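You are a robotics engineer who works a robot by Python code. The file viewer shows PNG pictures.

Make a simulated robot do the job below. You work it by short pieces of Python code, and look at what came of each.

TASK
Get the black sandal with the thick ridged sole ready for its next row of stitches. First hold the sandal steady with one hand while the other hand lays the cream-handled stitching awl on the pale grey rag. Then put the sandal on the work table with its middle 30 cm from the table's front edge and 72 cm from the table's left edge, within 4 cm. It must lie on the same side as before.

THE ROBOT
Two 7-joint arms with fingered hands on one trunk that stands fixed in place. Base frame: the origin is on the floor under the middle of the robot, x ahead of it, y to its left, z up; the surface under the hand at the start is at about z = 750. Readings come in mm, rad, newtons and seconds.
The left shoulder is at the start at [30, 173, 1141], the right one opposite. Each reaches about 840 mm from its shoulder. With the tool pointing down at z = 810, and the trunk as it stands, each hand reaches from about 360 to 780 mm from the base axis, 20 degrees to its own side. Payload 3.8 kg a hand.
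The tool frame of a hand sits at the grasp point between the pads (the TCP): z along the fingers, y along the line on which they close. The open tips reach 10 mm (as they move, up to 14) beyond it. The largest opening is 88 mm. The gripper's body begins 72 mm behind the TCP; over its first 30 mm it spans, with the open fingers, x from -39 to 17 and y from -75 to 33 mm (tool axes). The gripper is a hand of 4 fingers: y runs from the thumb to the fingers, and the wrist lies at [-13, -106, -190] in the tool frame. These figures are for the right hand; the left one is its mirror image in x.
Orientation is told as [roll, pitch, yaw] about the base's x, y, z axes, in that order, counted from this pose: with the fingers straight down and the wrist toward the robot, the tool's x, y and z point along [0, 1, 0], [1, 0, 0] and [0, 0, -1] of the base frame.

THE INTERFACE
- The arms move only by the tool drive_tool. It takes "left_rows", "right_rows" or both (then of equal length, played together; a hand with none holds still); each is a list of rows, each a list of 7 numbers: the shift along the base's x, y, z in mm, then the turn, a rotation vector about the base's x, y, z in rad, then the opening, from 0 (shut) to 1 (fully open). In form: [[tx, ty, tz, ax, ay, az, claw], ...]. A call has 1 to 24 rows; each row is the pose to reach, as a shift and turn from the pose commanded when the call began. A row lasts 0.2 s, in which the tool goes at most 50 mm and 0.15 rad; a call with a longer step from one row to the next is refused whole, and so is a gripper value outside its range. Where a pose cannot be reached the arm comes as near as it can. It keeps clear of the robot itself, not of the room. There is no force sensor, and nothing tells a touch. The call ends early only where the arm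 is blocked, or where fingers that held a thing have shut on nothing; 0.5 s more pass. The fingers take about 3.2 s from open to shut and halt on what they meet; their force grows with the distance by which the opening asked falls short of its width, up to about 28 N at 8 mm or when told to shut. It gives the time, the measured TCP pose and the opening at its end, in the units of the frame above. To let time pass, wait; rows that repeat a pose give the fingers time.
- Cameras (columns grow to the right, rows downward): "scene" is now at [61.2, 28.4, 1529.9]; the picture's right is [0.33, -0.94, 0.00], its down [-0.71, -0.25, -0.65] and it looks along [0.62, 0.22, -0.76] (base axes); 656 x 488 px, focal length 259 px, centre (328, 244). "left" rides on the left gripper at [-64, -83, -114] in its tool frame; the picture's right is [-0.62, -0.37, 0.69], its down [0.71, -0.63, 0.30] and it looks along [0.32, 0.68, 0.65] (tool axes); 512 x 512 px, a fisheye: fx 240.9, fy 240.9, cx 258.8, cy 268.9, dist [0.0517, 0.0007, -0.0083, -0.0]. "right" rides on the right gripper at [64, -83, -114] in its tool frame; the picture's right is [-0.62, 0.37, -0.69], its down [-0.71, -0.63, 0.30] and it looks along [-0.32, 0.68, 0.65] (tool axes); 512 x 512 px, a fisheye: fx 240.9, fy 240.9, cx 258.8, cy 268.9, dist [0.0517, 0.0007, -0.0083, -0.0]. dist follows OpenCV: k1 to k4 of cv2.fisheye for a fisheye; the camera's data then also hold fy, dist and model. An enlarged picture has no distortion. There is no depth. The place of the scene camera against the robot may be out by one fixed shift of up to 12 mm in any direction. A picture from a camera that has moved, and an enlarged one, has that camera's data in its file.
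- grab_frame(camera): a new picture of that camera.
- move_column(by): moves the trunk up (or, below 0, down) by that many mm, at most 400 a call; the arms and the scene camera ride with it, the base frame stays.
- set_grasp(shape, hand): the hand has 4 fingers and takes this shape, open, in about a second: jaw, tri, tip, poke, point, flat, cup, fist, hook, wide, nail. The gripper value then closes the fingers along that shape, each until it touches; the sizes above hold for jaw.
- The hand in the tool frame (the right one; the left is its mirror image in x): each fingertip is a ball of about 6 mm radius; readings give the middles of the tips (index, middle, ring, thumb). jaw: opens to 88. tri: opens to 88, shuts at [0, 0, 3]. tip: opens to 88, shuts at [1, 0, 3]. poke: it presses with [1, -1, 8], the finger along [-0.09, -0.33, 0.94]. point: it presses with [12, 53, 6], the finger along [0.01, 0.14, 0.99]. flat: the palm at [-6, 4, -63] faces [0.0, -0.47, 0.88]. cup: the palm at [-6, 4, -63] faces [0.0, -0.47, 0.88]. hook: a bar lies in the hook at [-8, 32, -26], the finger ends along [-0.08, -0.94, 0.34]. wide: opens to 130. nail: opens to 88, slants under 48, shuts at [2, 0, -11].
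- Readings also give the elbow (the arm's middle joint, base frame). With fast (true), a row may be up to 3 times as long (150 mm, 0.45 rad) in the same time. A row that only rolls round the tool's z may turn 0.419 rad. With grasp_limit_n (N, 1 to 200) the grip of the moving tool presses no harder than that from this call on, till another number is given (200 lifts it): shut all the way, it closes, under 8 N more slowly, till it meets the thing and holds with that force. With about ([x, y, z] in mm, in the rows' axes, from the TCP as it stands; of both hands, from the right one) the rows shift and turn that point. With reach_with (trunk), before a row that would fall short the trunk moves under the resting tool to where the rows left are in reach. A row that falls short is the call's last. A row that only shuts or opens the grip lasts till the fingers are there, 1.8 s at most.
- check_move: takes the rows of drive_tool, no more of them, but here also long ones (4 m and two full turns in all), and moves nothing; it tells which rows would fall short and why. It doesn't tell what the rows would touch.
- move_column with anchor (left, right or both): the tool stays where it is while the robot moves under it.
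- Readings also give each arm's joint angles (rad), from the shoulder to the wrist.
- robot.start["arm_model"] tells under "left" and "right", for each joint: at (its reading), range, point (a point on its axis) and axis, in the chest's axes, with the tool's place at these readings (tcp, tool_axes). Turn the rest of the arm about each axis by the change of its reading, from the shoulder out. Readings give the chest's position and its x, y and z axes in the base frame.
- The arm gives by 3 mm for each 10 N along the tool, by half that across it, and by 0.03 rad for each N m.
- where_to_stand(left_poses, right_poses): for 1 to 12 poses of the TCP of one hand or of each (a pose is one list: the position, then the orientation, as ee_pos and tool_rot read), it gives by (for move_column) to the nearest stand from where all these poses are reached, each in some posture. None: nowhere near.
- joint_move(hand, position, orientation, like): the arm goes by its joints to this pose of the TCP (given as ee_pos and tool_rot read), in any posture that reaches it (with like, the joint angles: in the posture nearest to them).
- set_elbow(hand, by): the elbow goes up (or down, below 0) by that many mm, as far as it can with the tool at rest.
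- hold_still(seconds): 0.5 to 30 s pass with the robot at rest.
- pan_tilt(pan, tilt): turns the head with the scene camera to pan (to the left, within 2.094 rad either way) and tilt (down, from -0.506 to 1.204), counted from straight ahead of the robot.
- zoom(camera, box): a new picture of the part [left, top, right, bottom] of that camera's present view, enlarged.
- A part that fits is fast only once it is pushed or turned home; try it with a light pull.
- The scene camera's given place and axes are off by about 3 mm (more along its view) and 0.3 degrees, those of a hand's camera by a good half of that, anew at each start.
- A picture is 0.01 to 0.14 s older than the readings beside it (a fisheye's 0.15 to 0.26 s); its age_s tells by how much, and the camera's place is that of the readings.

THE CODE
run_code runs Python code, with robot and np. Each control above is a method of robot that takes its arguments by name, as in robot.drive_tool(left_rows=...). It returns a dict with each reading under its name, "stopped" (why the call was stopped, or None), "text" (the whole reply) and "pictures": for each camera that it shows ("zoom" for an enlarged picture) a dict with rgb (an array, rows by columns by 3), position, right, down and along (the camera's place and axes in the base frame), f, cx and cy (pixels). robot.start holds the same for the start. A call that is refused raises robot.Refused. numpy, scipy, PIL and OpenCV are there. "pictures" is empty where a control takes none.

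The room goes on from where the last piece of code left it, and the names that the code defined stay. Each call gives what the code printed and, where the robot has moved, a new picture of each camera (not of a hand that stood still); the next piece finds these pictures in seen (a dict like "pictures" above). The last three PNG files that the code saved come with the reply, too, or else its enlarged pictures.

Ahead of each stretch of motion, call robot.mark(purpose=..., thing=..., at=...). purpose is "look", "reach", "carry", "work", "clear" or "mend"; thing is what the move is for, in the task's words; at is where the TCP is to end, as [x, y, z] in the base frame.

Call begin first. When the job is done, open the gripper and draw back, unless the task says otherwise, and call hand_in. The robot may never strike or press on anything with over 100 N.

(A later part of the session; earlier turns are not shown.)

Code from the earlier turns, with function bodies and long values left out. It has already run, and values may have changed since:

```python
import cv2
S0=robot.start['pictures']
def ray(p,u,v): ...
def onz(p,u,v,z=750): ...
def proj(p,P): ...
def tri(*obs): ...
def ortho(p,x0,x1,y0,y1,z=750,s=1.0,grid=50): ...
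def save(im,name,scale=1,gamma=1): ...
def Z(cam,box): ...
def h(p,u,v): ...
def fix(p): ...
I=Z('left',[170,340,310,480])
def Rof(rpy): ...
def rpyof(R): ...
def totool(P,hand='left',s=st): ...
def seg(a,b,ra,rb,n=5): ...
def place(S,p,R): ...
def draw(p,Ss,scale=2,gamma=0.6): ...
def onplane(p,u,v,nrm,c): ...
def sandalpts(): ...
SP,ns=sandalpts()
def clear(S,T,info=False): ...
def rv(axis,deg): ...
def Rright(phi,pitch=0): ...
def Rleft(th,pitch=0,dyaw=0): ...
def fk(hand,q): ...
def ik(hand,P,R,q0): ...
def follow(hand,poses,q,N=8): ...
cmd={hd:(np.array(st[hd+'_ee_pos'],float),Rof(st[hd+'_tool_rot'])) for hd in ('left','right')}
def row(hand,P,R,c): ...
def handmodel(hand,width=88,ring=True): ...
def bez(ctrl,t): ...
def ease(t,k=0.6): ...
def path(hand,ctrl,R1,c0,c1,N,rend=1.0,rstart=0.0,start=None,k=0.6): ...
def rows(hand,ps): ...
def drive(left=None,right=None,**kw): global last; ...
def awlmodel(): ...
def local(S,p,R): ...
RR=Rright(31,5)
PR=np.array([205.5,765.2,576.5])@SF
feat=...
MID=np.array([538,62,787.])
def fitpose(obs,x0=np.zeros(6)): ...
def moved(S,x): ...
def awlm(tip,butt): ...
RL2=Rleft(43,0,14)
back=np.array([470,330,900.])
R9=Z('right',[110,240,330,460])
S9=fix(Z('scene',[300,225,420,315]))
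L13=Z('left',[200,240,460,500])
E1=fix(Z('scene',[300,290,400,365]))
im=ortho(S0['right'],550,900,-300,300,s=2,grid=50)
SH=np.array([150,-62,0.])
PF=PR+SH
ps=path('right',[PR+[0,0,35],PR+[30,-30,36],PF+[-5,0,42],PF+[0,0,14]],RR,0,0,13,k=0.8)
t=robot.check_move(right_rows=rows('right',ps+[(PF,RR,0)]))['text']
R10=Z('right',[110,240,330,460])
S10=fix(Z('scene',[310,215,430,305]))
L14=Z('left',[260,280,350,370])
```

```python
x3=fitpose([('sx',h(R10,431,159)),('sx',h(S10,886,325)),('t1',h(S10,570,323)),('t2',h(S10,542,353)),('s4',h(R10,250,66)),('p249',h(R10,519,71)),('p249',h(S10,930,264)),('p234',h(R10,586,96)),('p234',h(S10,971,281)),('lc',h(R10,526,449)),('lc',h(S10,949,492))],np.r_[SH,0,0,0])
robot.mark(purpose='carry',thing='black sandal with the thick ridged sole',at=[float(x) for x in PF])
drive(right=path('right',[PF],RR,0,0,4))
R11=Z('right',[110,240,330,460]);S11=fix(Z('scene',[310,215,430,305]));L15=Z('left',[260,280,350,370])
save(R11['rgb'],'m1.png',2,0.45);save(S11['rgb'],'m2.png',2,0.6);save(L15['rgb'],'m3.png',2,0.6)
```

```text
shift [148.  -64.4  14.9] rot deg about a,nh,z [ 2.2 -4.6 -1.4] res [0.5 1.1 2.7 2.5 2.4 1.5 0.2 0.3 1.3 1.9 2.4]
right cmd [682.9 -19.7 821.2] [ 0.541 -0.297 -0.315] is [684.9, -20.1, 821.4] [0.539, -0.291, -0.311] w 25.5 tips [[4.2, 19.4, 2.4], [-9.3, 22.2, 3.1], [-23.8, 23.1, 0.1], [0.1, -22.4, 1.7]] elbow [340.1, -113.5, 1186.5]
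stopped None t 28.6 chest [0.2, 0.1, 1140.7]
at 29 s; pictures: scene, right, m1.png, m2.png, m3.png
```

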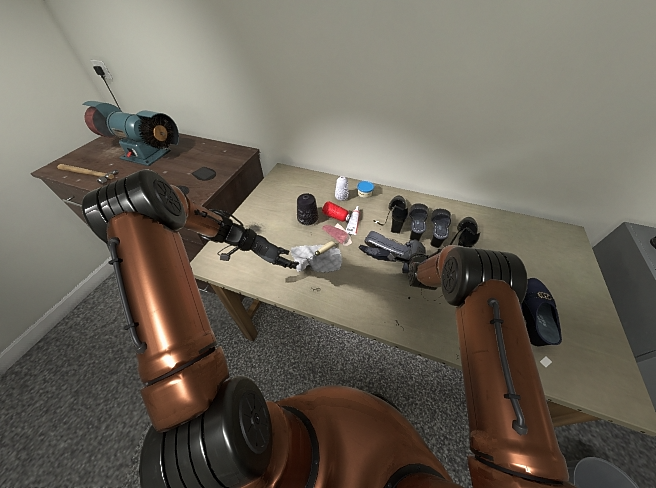

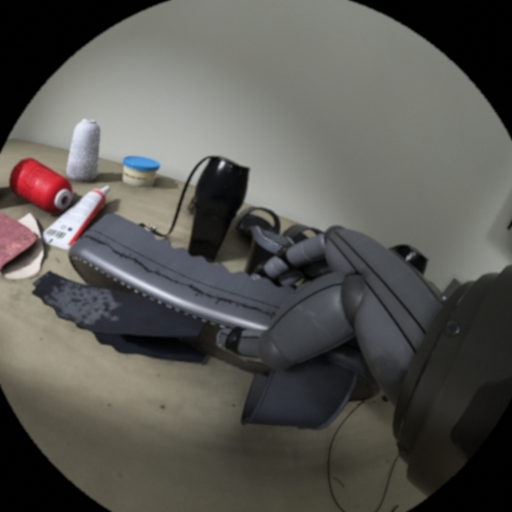

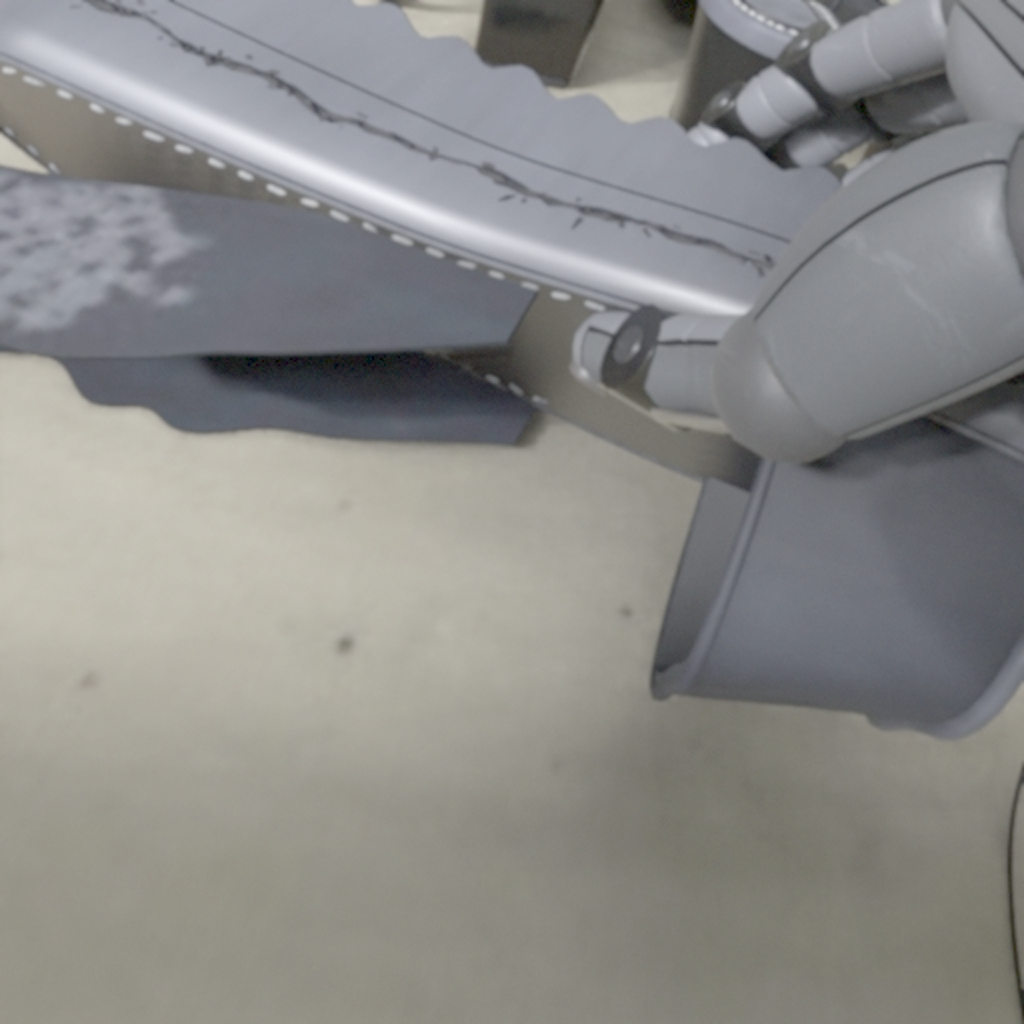

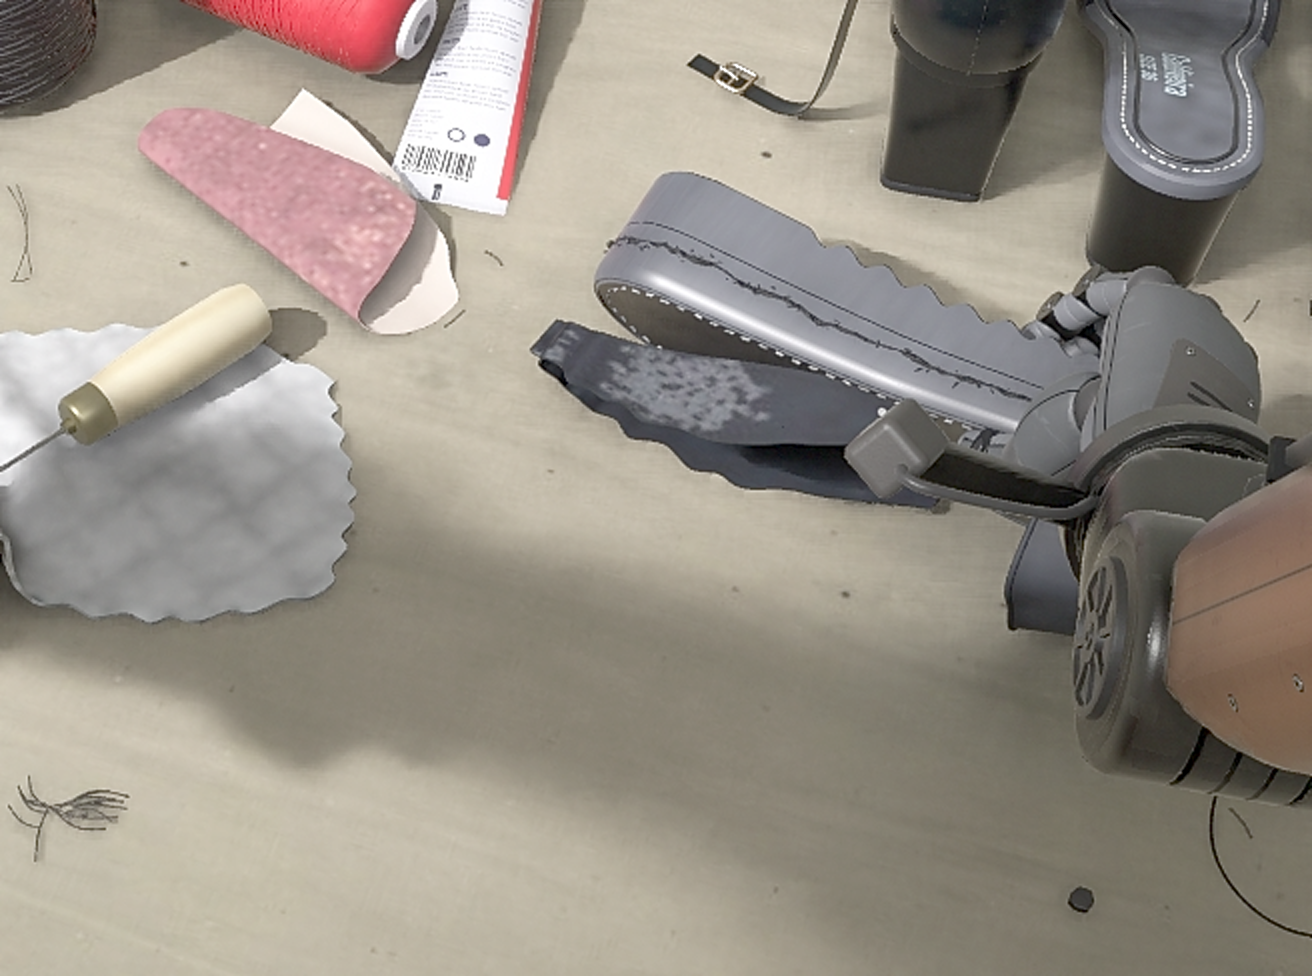

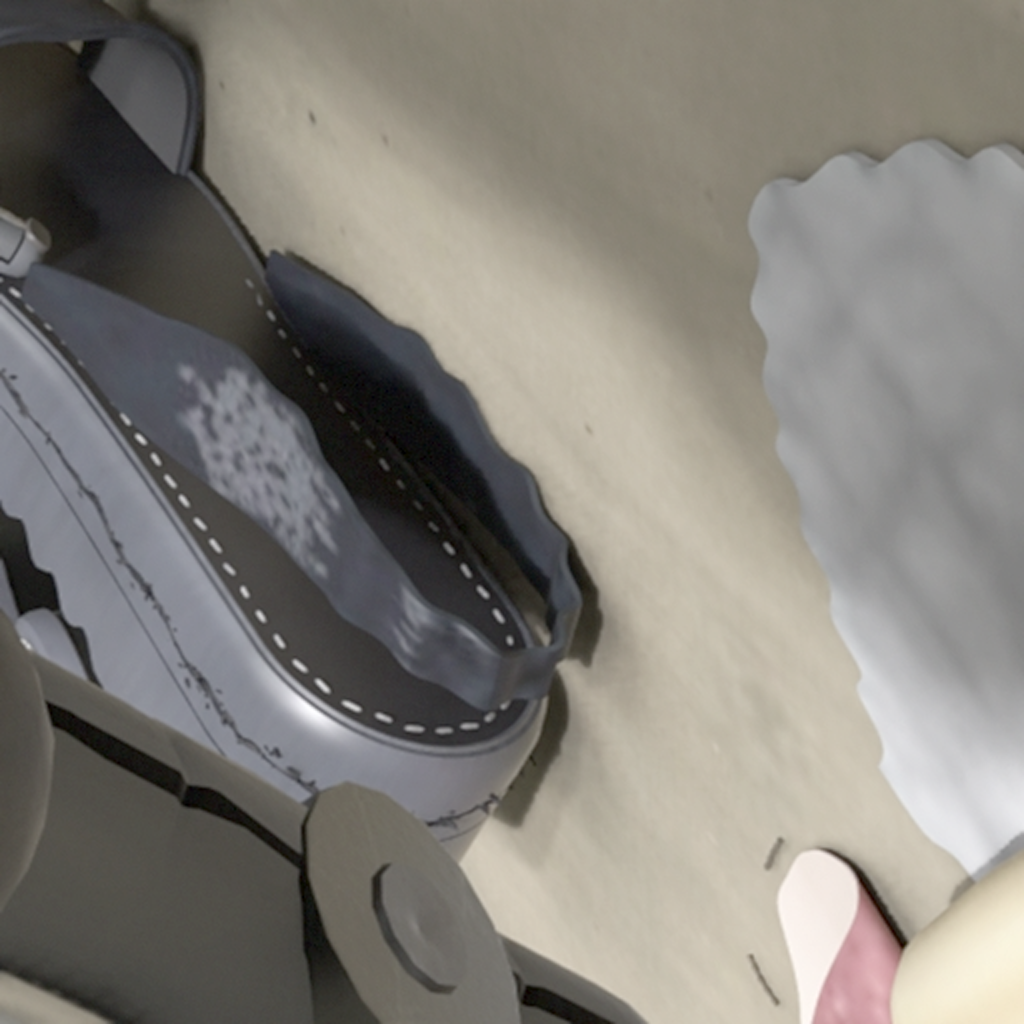

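```python
endR=PF-120*RR[:,2]+np.array([-60,-40,10.])
robot.mark(purpose='clear',thing='black sandal with the thick ridged sole',at=[float(x) for x in endR])
drive(right=[(PF,RR,0.68)])
R12=Z('right',[110,240,330,460]);S12=fix(Z('scene',[310,215,430,305]))
save(R12['rgb'],'m1.png',2,0.45);save(S12['rgb'],'m2.png',2,0.6)
```

```text
right cmd [682.9 -19.7 821.2] [ 0.541 -0.297 -0.315] is [684.8, -19.1, 819.8] [0.541, -0.292, -0.312] w 61.4 tips [[4.5, 36.2, 3.8], [-10.1, 35.9, 2.7], [-23.9, 36.9, 0.0], [0.4, -37.2, 3.6]] elbow [340.1, -113.5, 1186.5]
stopped None t 29.8 chest [0.1, 0.2, 1140.7]
at 30 s; pictures: scene, right, m1.png, m2.png
```

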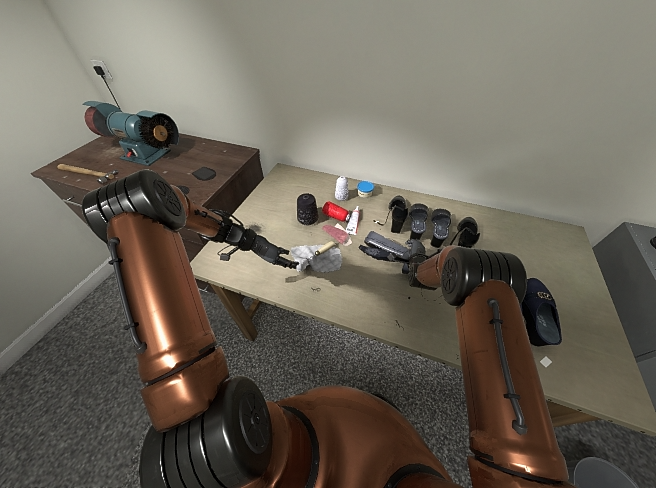

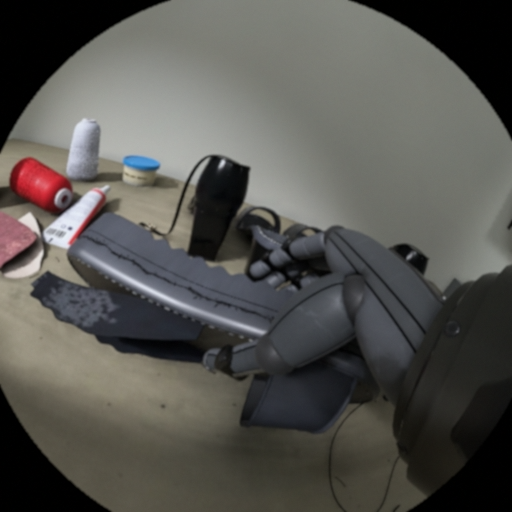

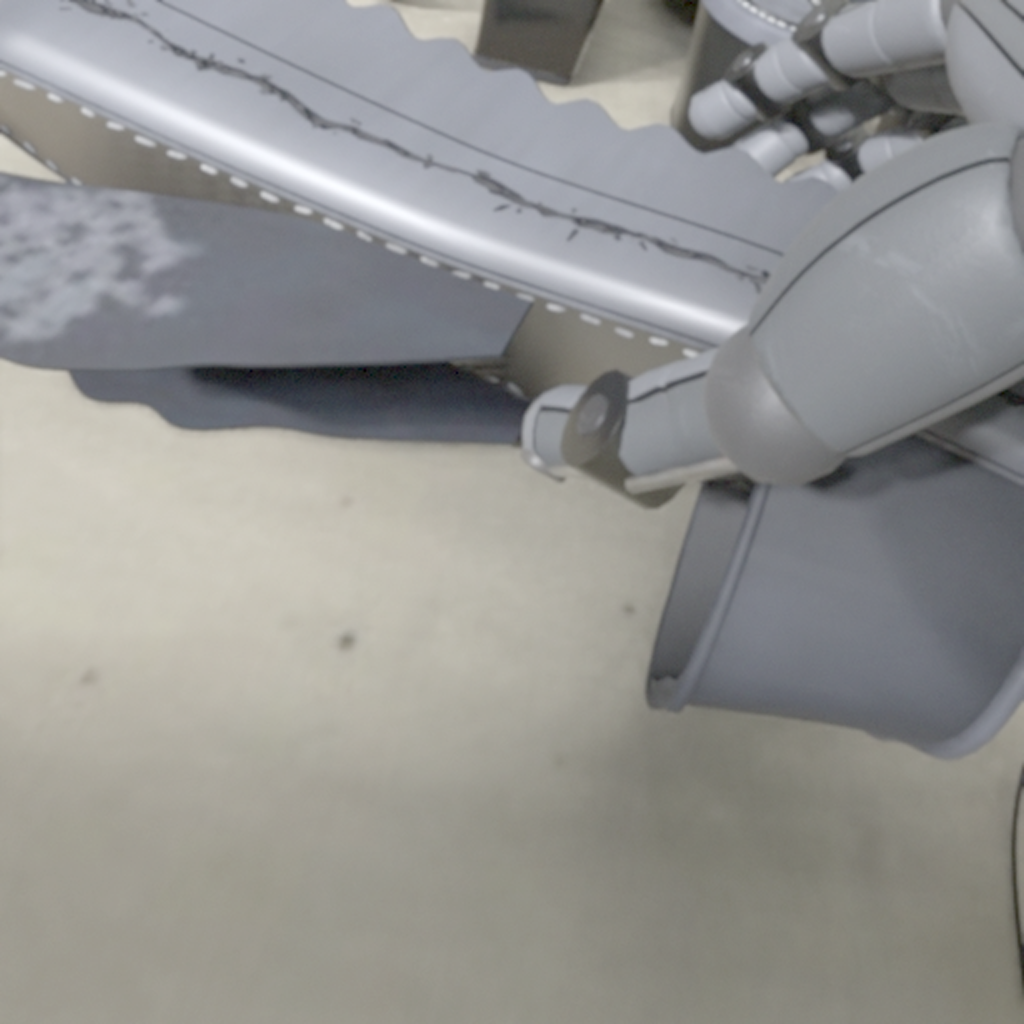

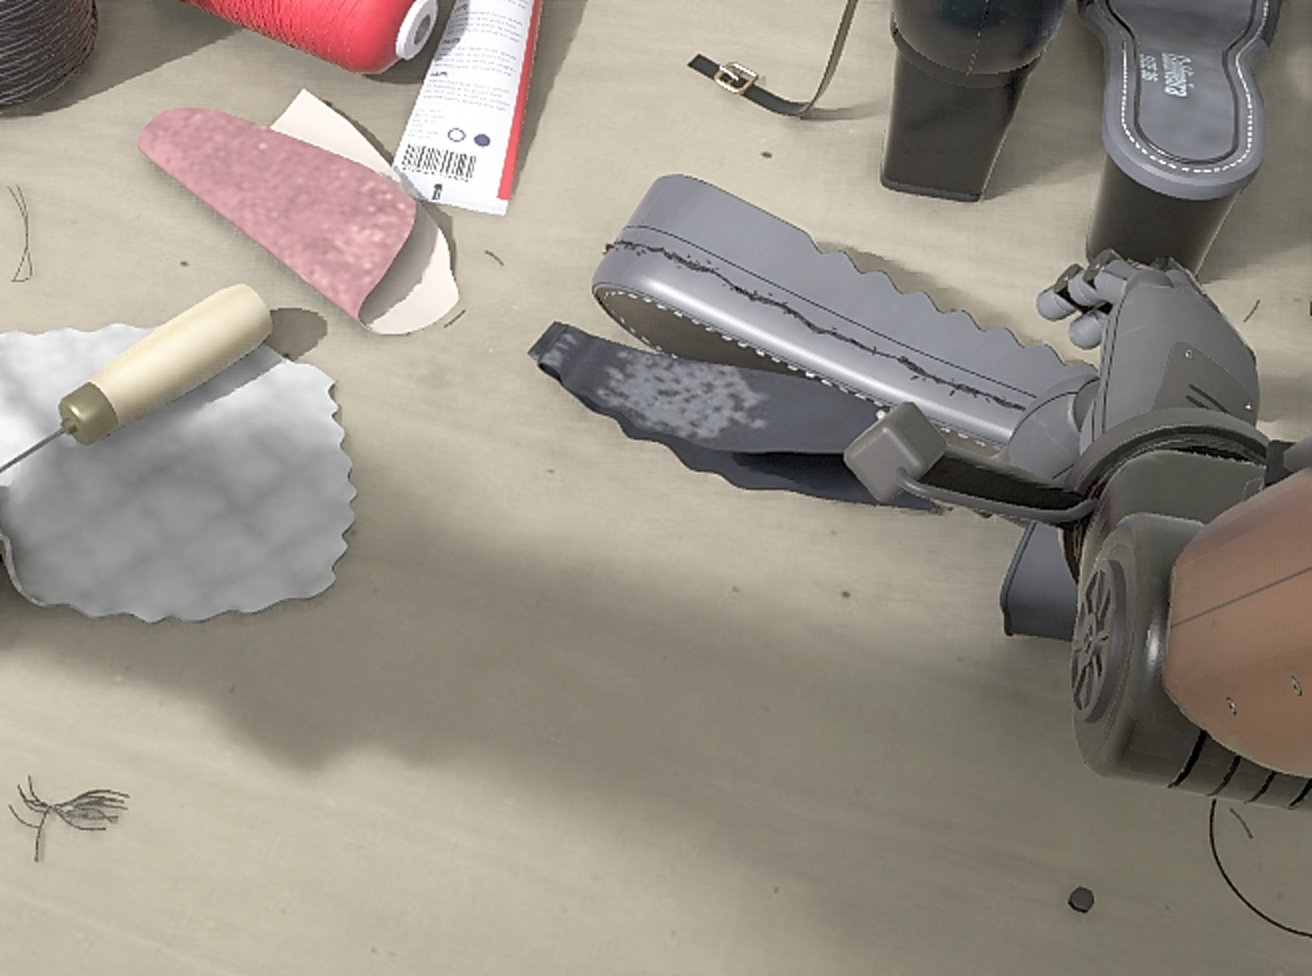

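```python
endR=np.array([560,-140,945.])
ps=path('right',[PF-70*RR[:,2]+[0,0,8],PF-120*RR[:,2]+[0,0,8],endR],RR,0.68,0.68,9,k=0.8)
ps=[(p,r_,c) for (p,r_,_),c in zip(ps,[0.68,0.68,0.7,0.76,0.82,0.88,0.94,1,1])]
SP2=moved(SP,np.r_[SH,0,0,-0.03])
print([clear(SP2,place(handmodel('right',c[2]*88),c[0],c[1])) for c in ps])
t=robot.check_move(right_rows=rows('right',ps))['text'];assert t.startswith('every')
robot.mark(purpose='clear',thing='black sandal with the thick ridged sole',at=[float(x) for x in endR])
drive(right=ps)
S13=fix(Z('scene',[350,215,440,282]));S14=fix(Z('scene',[280,228,360,288]));R13=Z('right',[50,190,250,390])
save(S13['rgb'],'m1.png',2,0.6);save(S14['rgb'],'m2.png',2,0.8);save(R13['rgb'],'m3.png',2,0.55)
```

```text
[2.3, 9.1, 20.8, 40.5, 63.1, 86.8, 108.4, 123.9, 131.6]
right cmd [ 560. -140.  945.] [ 0.541 -0.297 -0.315] is [559.3, -141.4, 945.9] [0.54, -0.293, -0.316] w 86.0 tips [[5.1, 49.6, 1.5], [-9.0, 49.5, 4.1], [-23.3, 50.5, -0.1], [1.0, -50.4, 0.6]] elbow [280.6, -205.2, 1344.3]
stopped None t 32.0 chest [0.0, 0.1, 1140.2]
at 32 s; pictures: scene, right, m1.png, m2.png, m3.png
```

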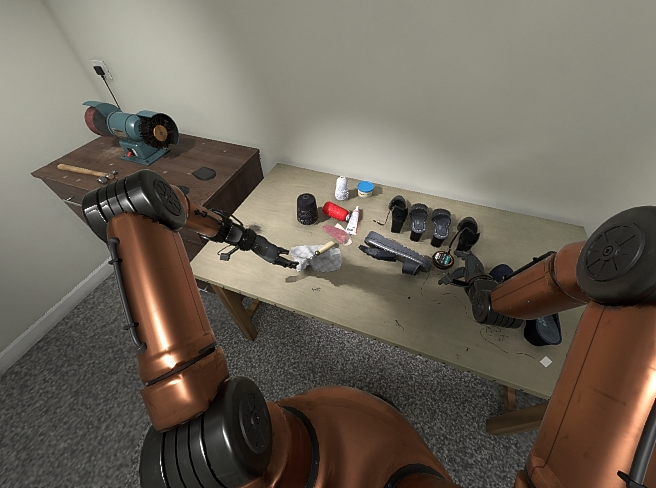

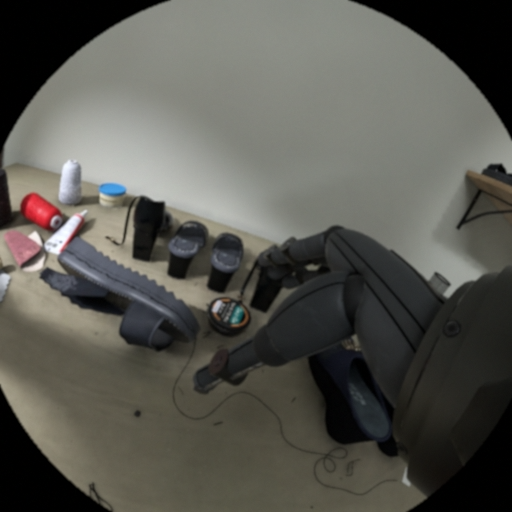

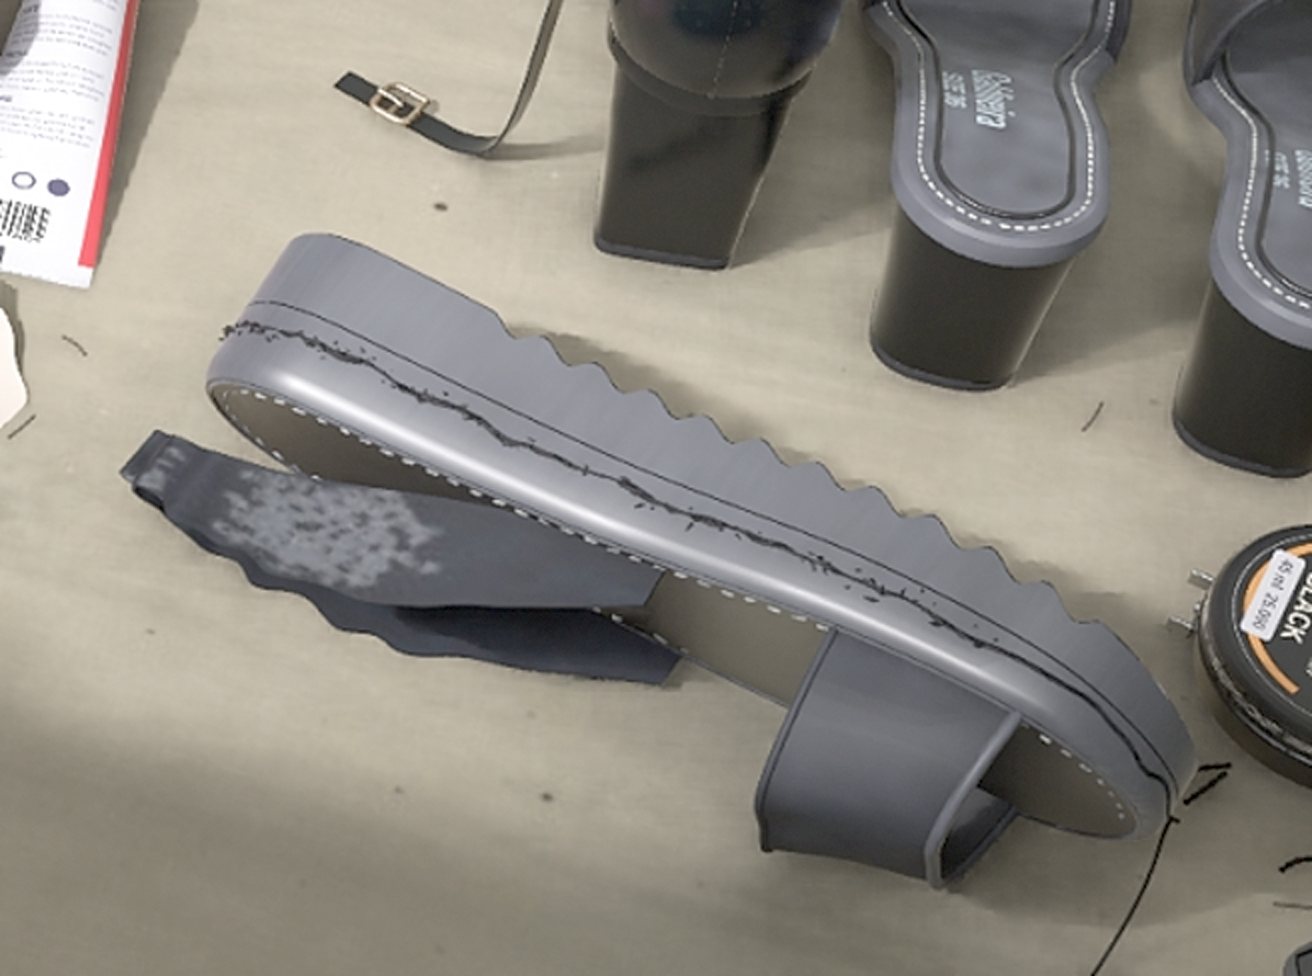

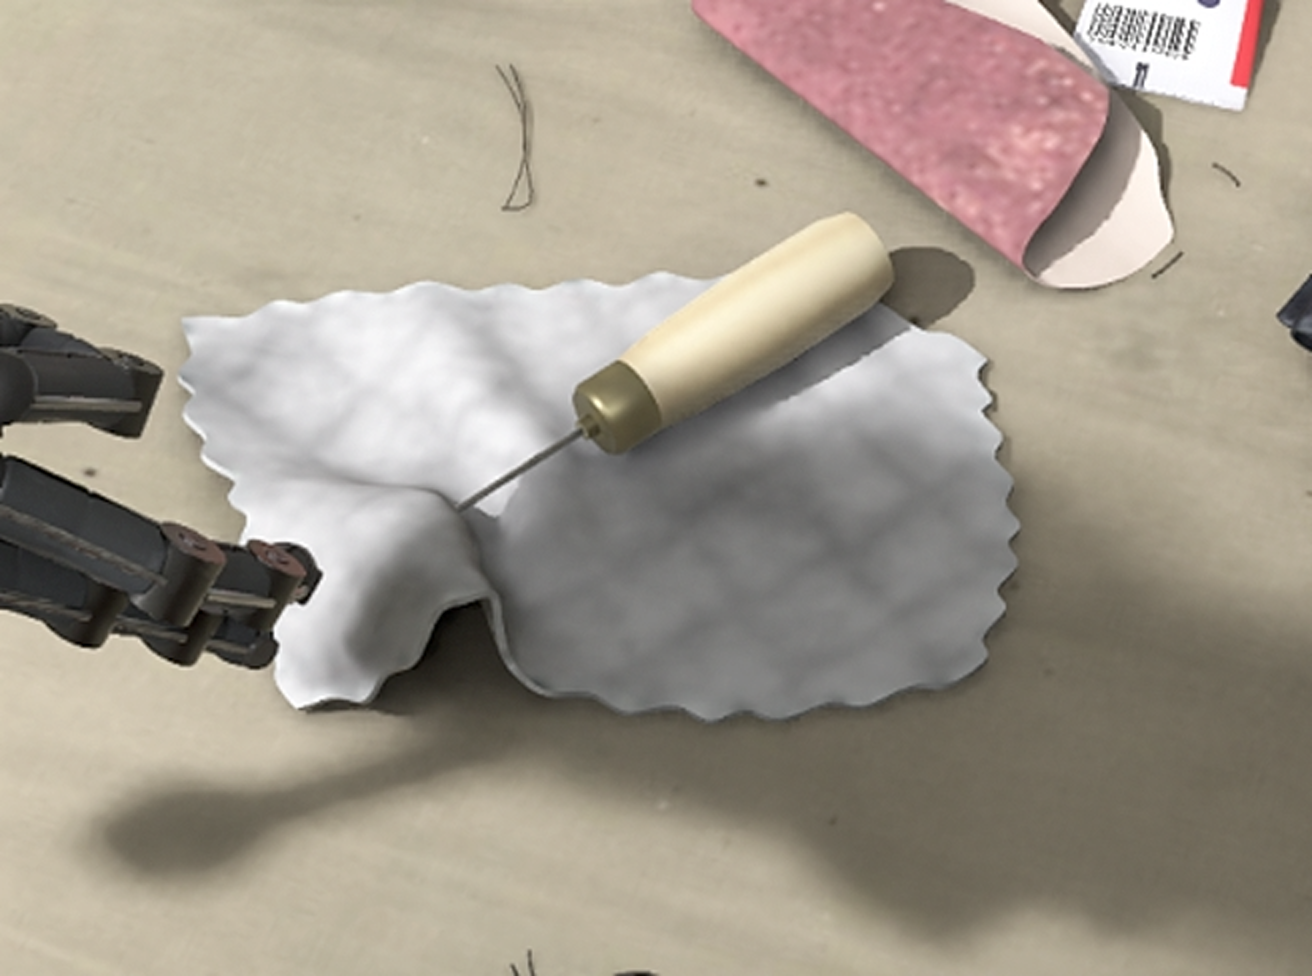

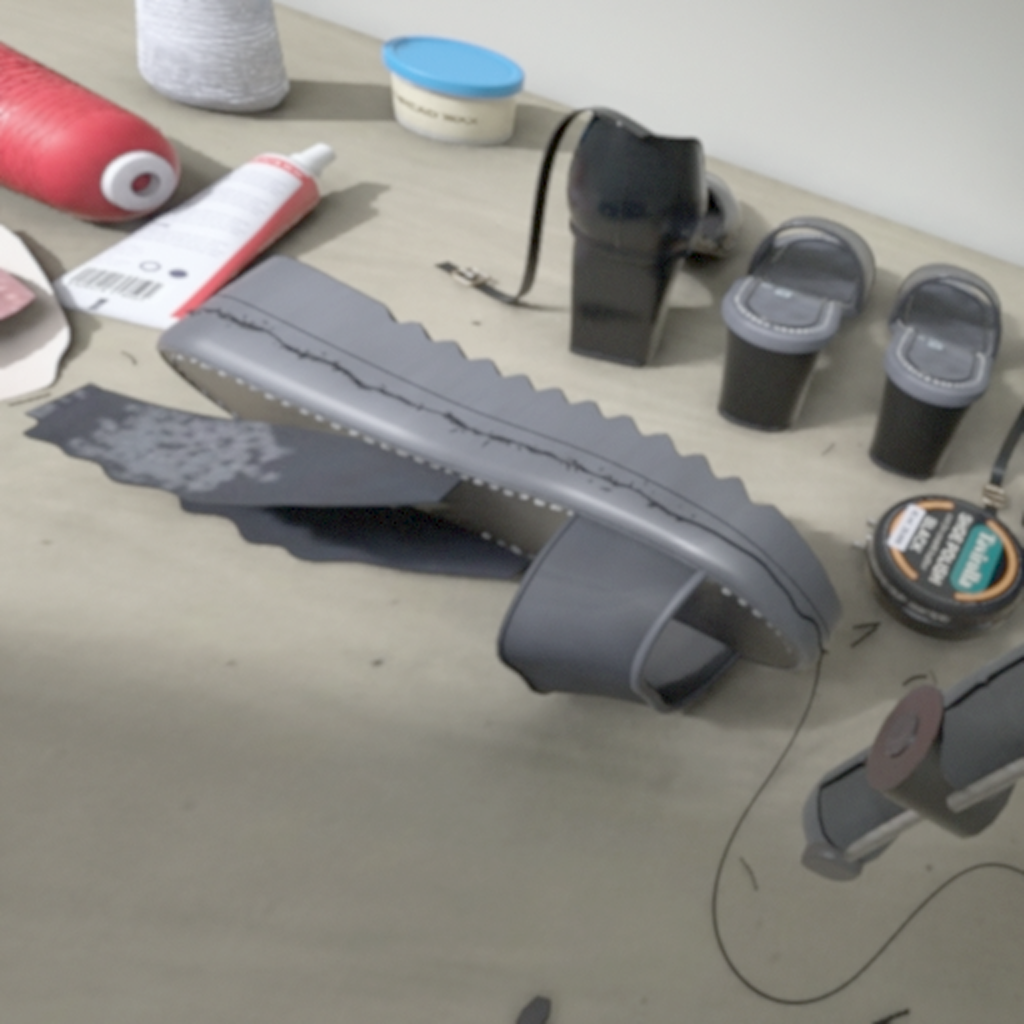

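```python
feat['s2']=(510,18.2,838.9);feat['s3']=(504.5,-9.6,842.9);feat['fr']=(492.1,-19.2,834.1)
x4=fitpose([('sx',h(S13,585,470)),('sx',h(R13,422,407)),('hc',h(S13,644,605)),('hc',h(R13,438,502)),('t1',h(S13,157,431)),('t2',h(S13,120,471)),('t1',h(R13,90,384)),('lc',h(S13,664,682)),('s2',h(S13,871,599)),('s2',h(R13,606,490)),('s3',h(S13,997,640)),('fr',h(S13,1017,712)),('fr',h(R13,703,570))],np.r_[SH,0,0,0])
M=MID+x4[:3];print('middle',M.round(0),'from front',round(M[0]-387),'from left',round(720-M[1]))
save(np.vstack([S0['scene']['rgb'][150:400,260:600],seen['scene']['rgb'][150:400,260:600]]),'cmp.png',2.5,0.8)
```

```text
shift [152.  -61.   -3.7] rot deg about a,nh,z [-0.1  1.  -1. ] res [0.5 0.8 0.6 0.5 1.4 0.6 1.7 1.  1.2 0.4 0.4 1.1 1.2]
middle [690.   1. 783.] from front 303 from left 719
at 32 s; pictures: cmp.png
```

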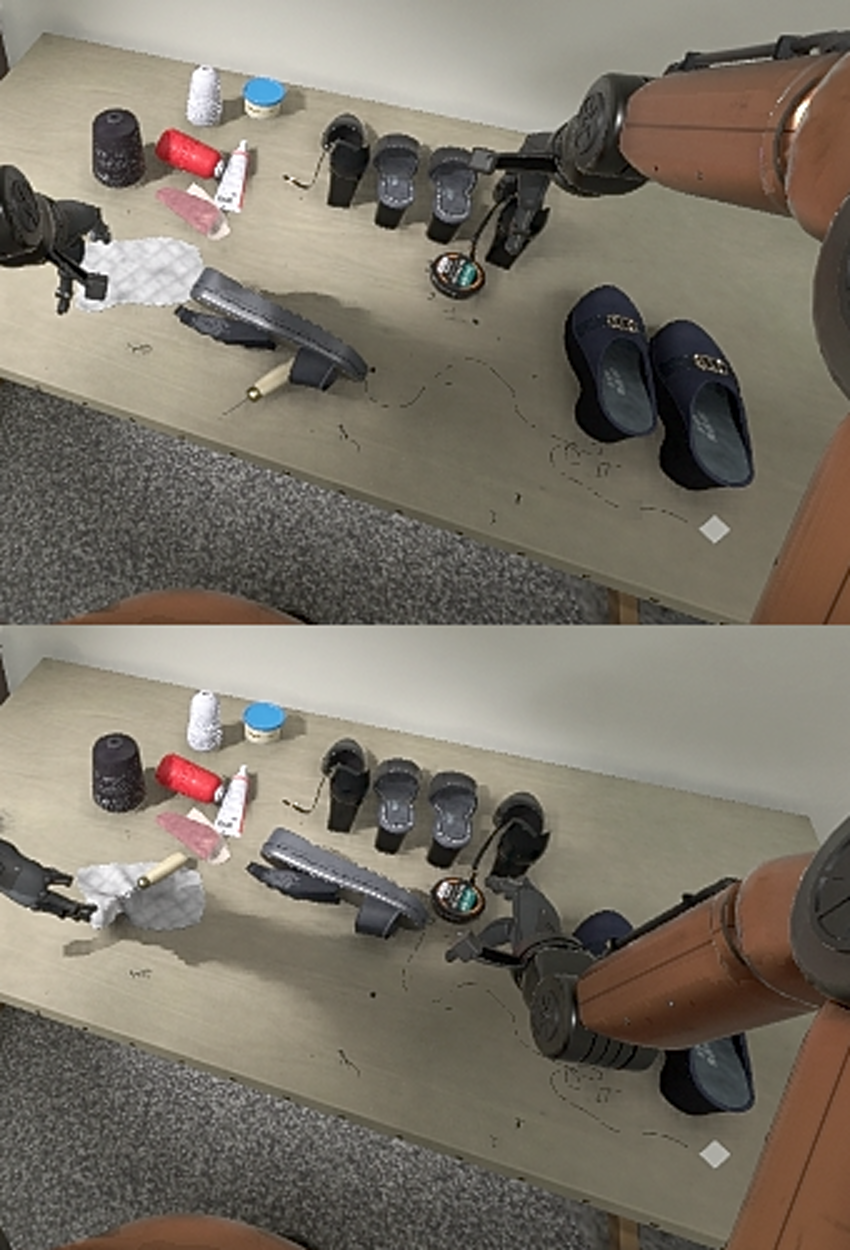

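Request:
hand_in()

```text
Handed in.
```

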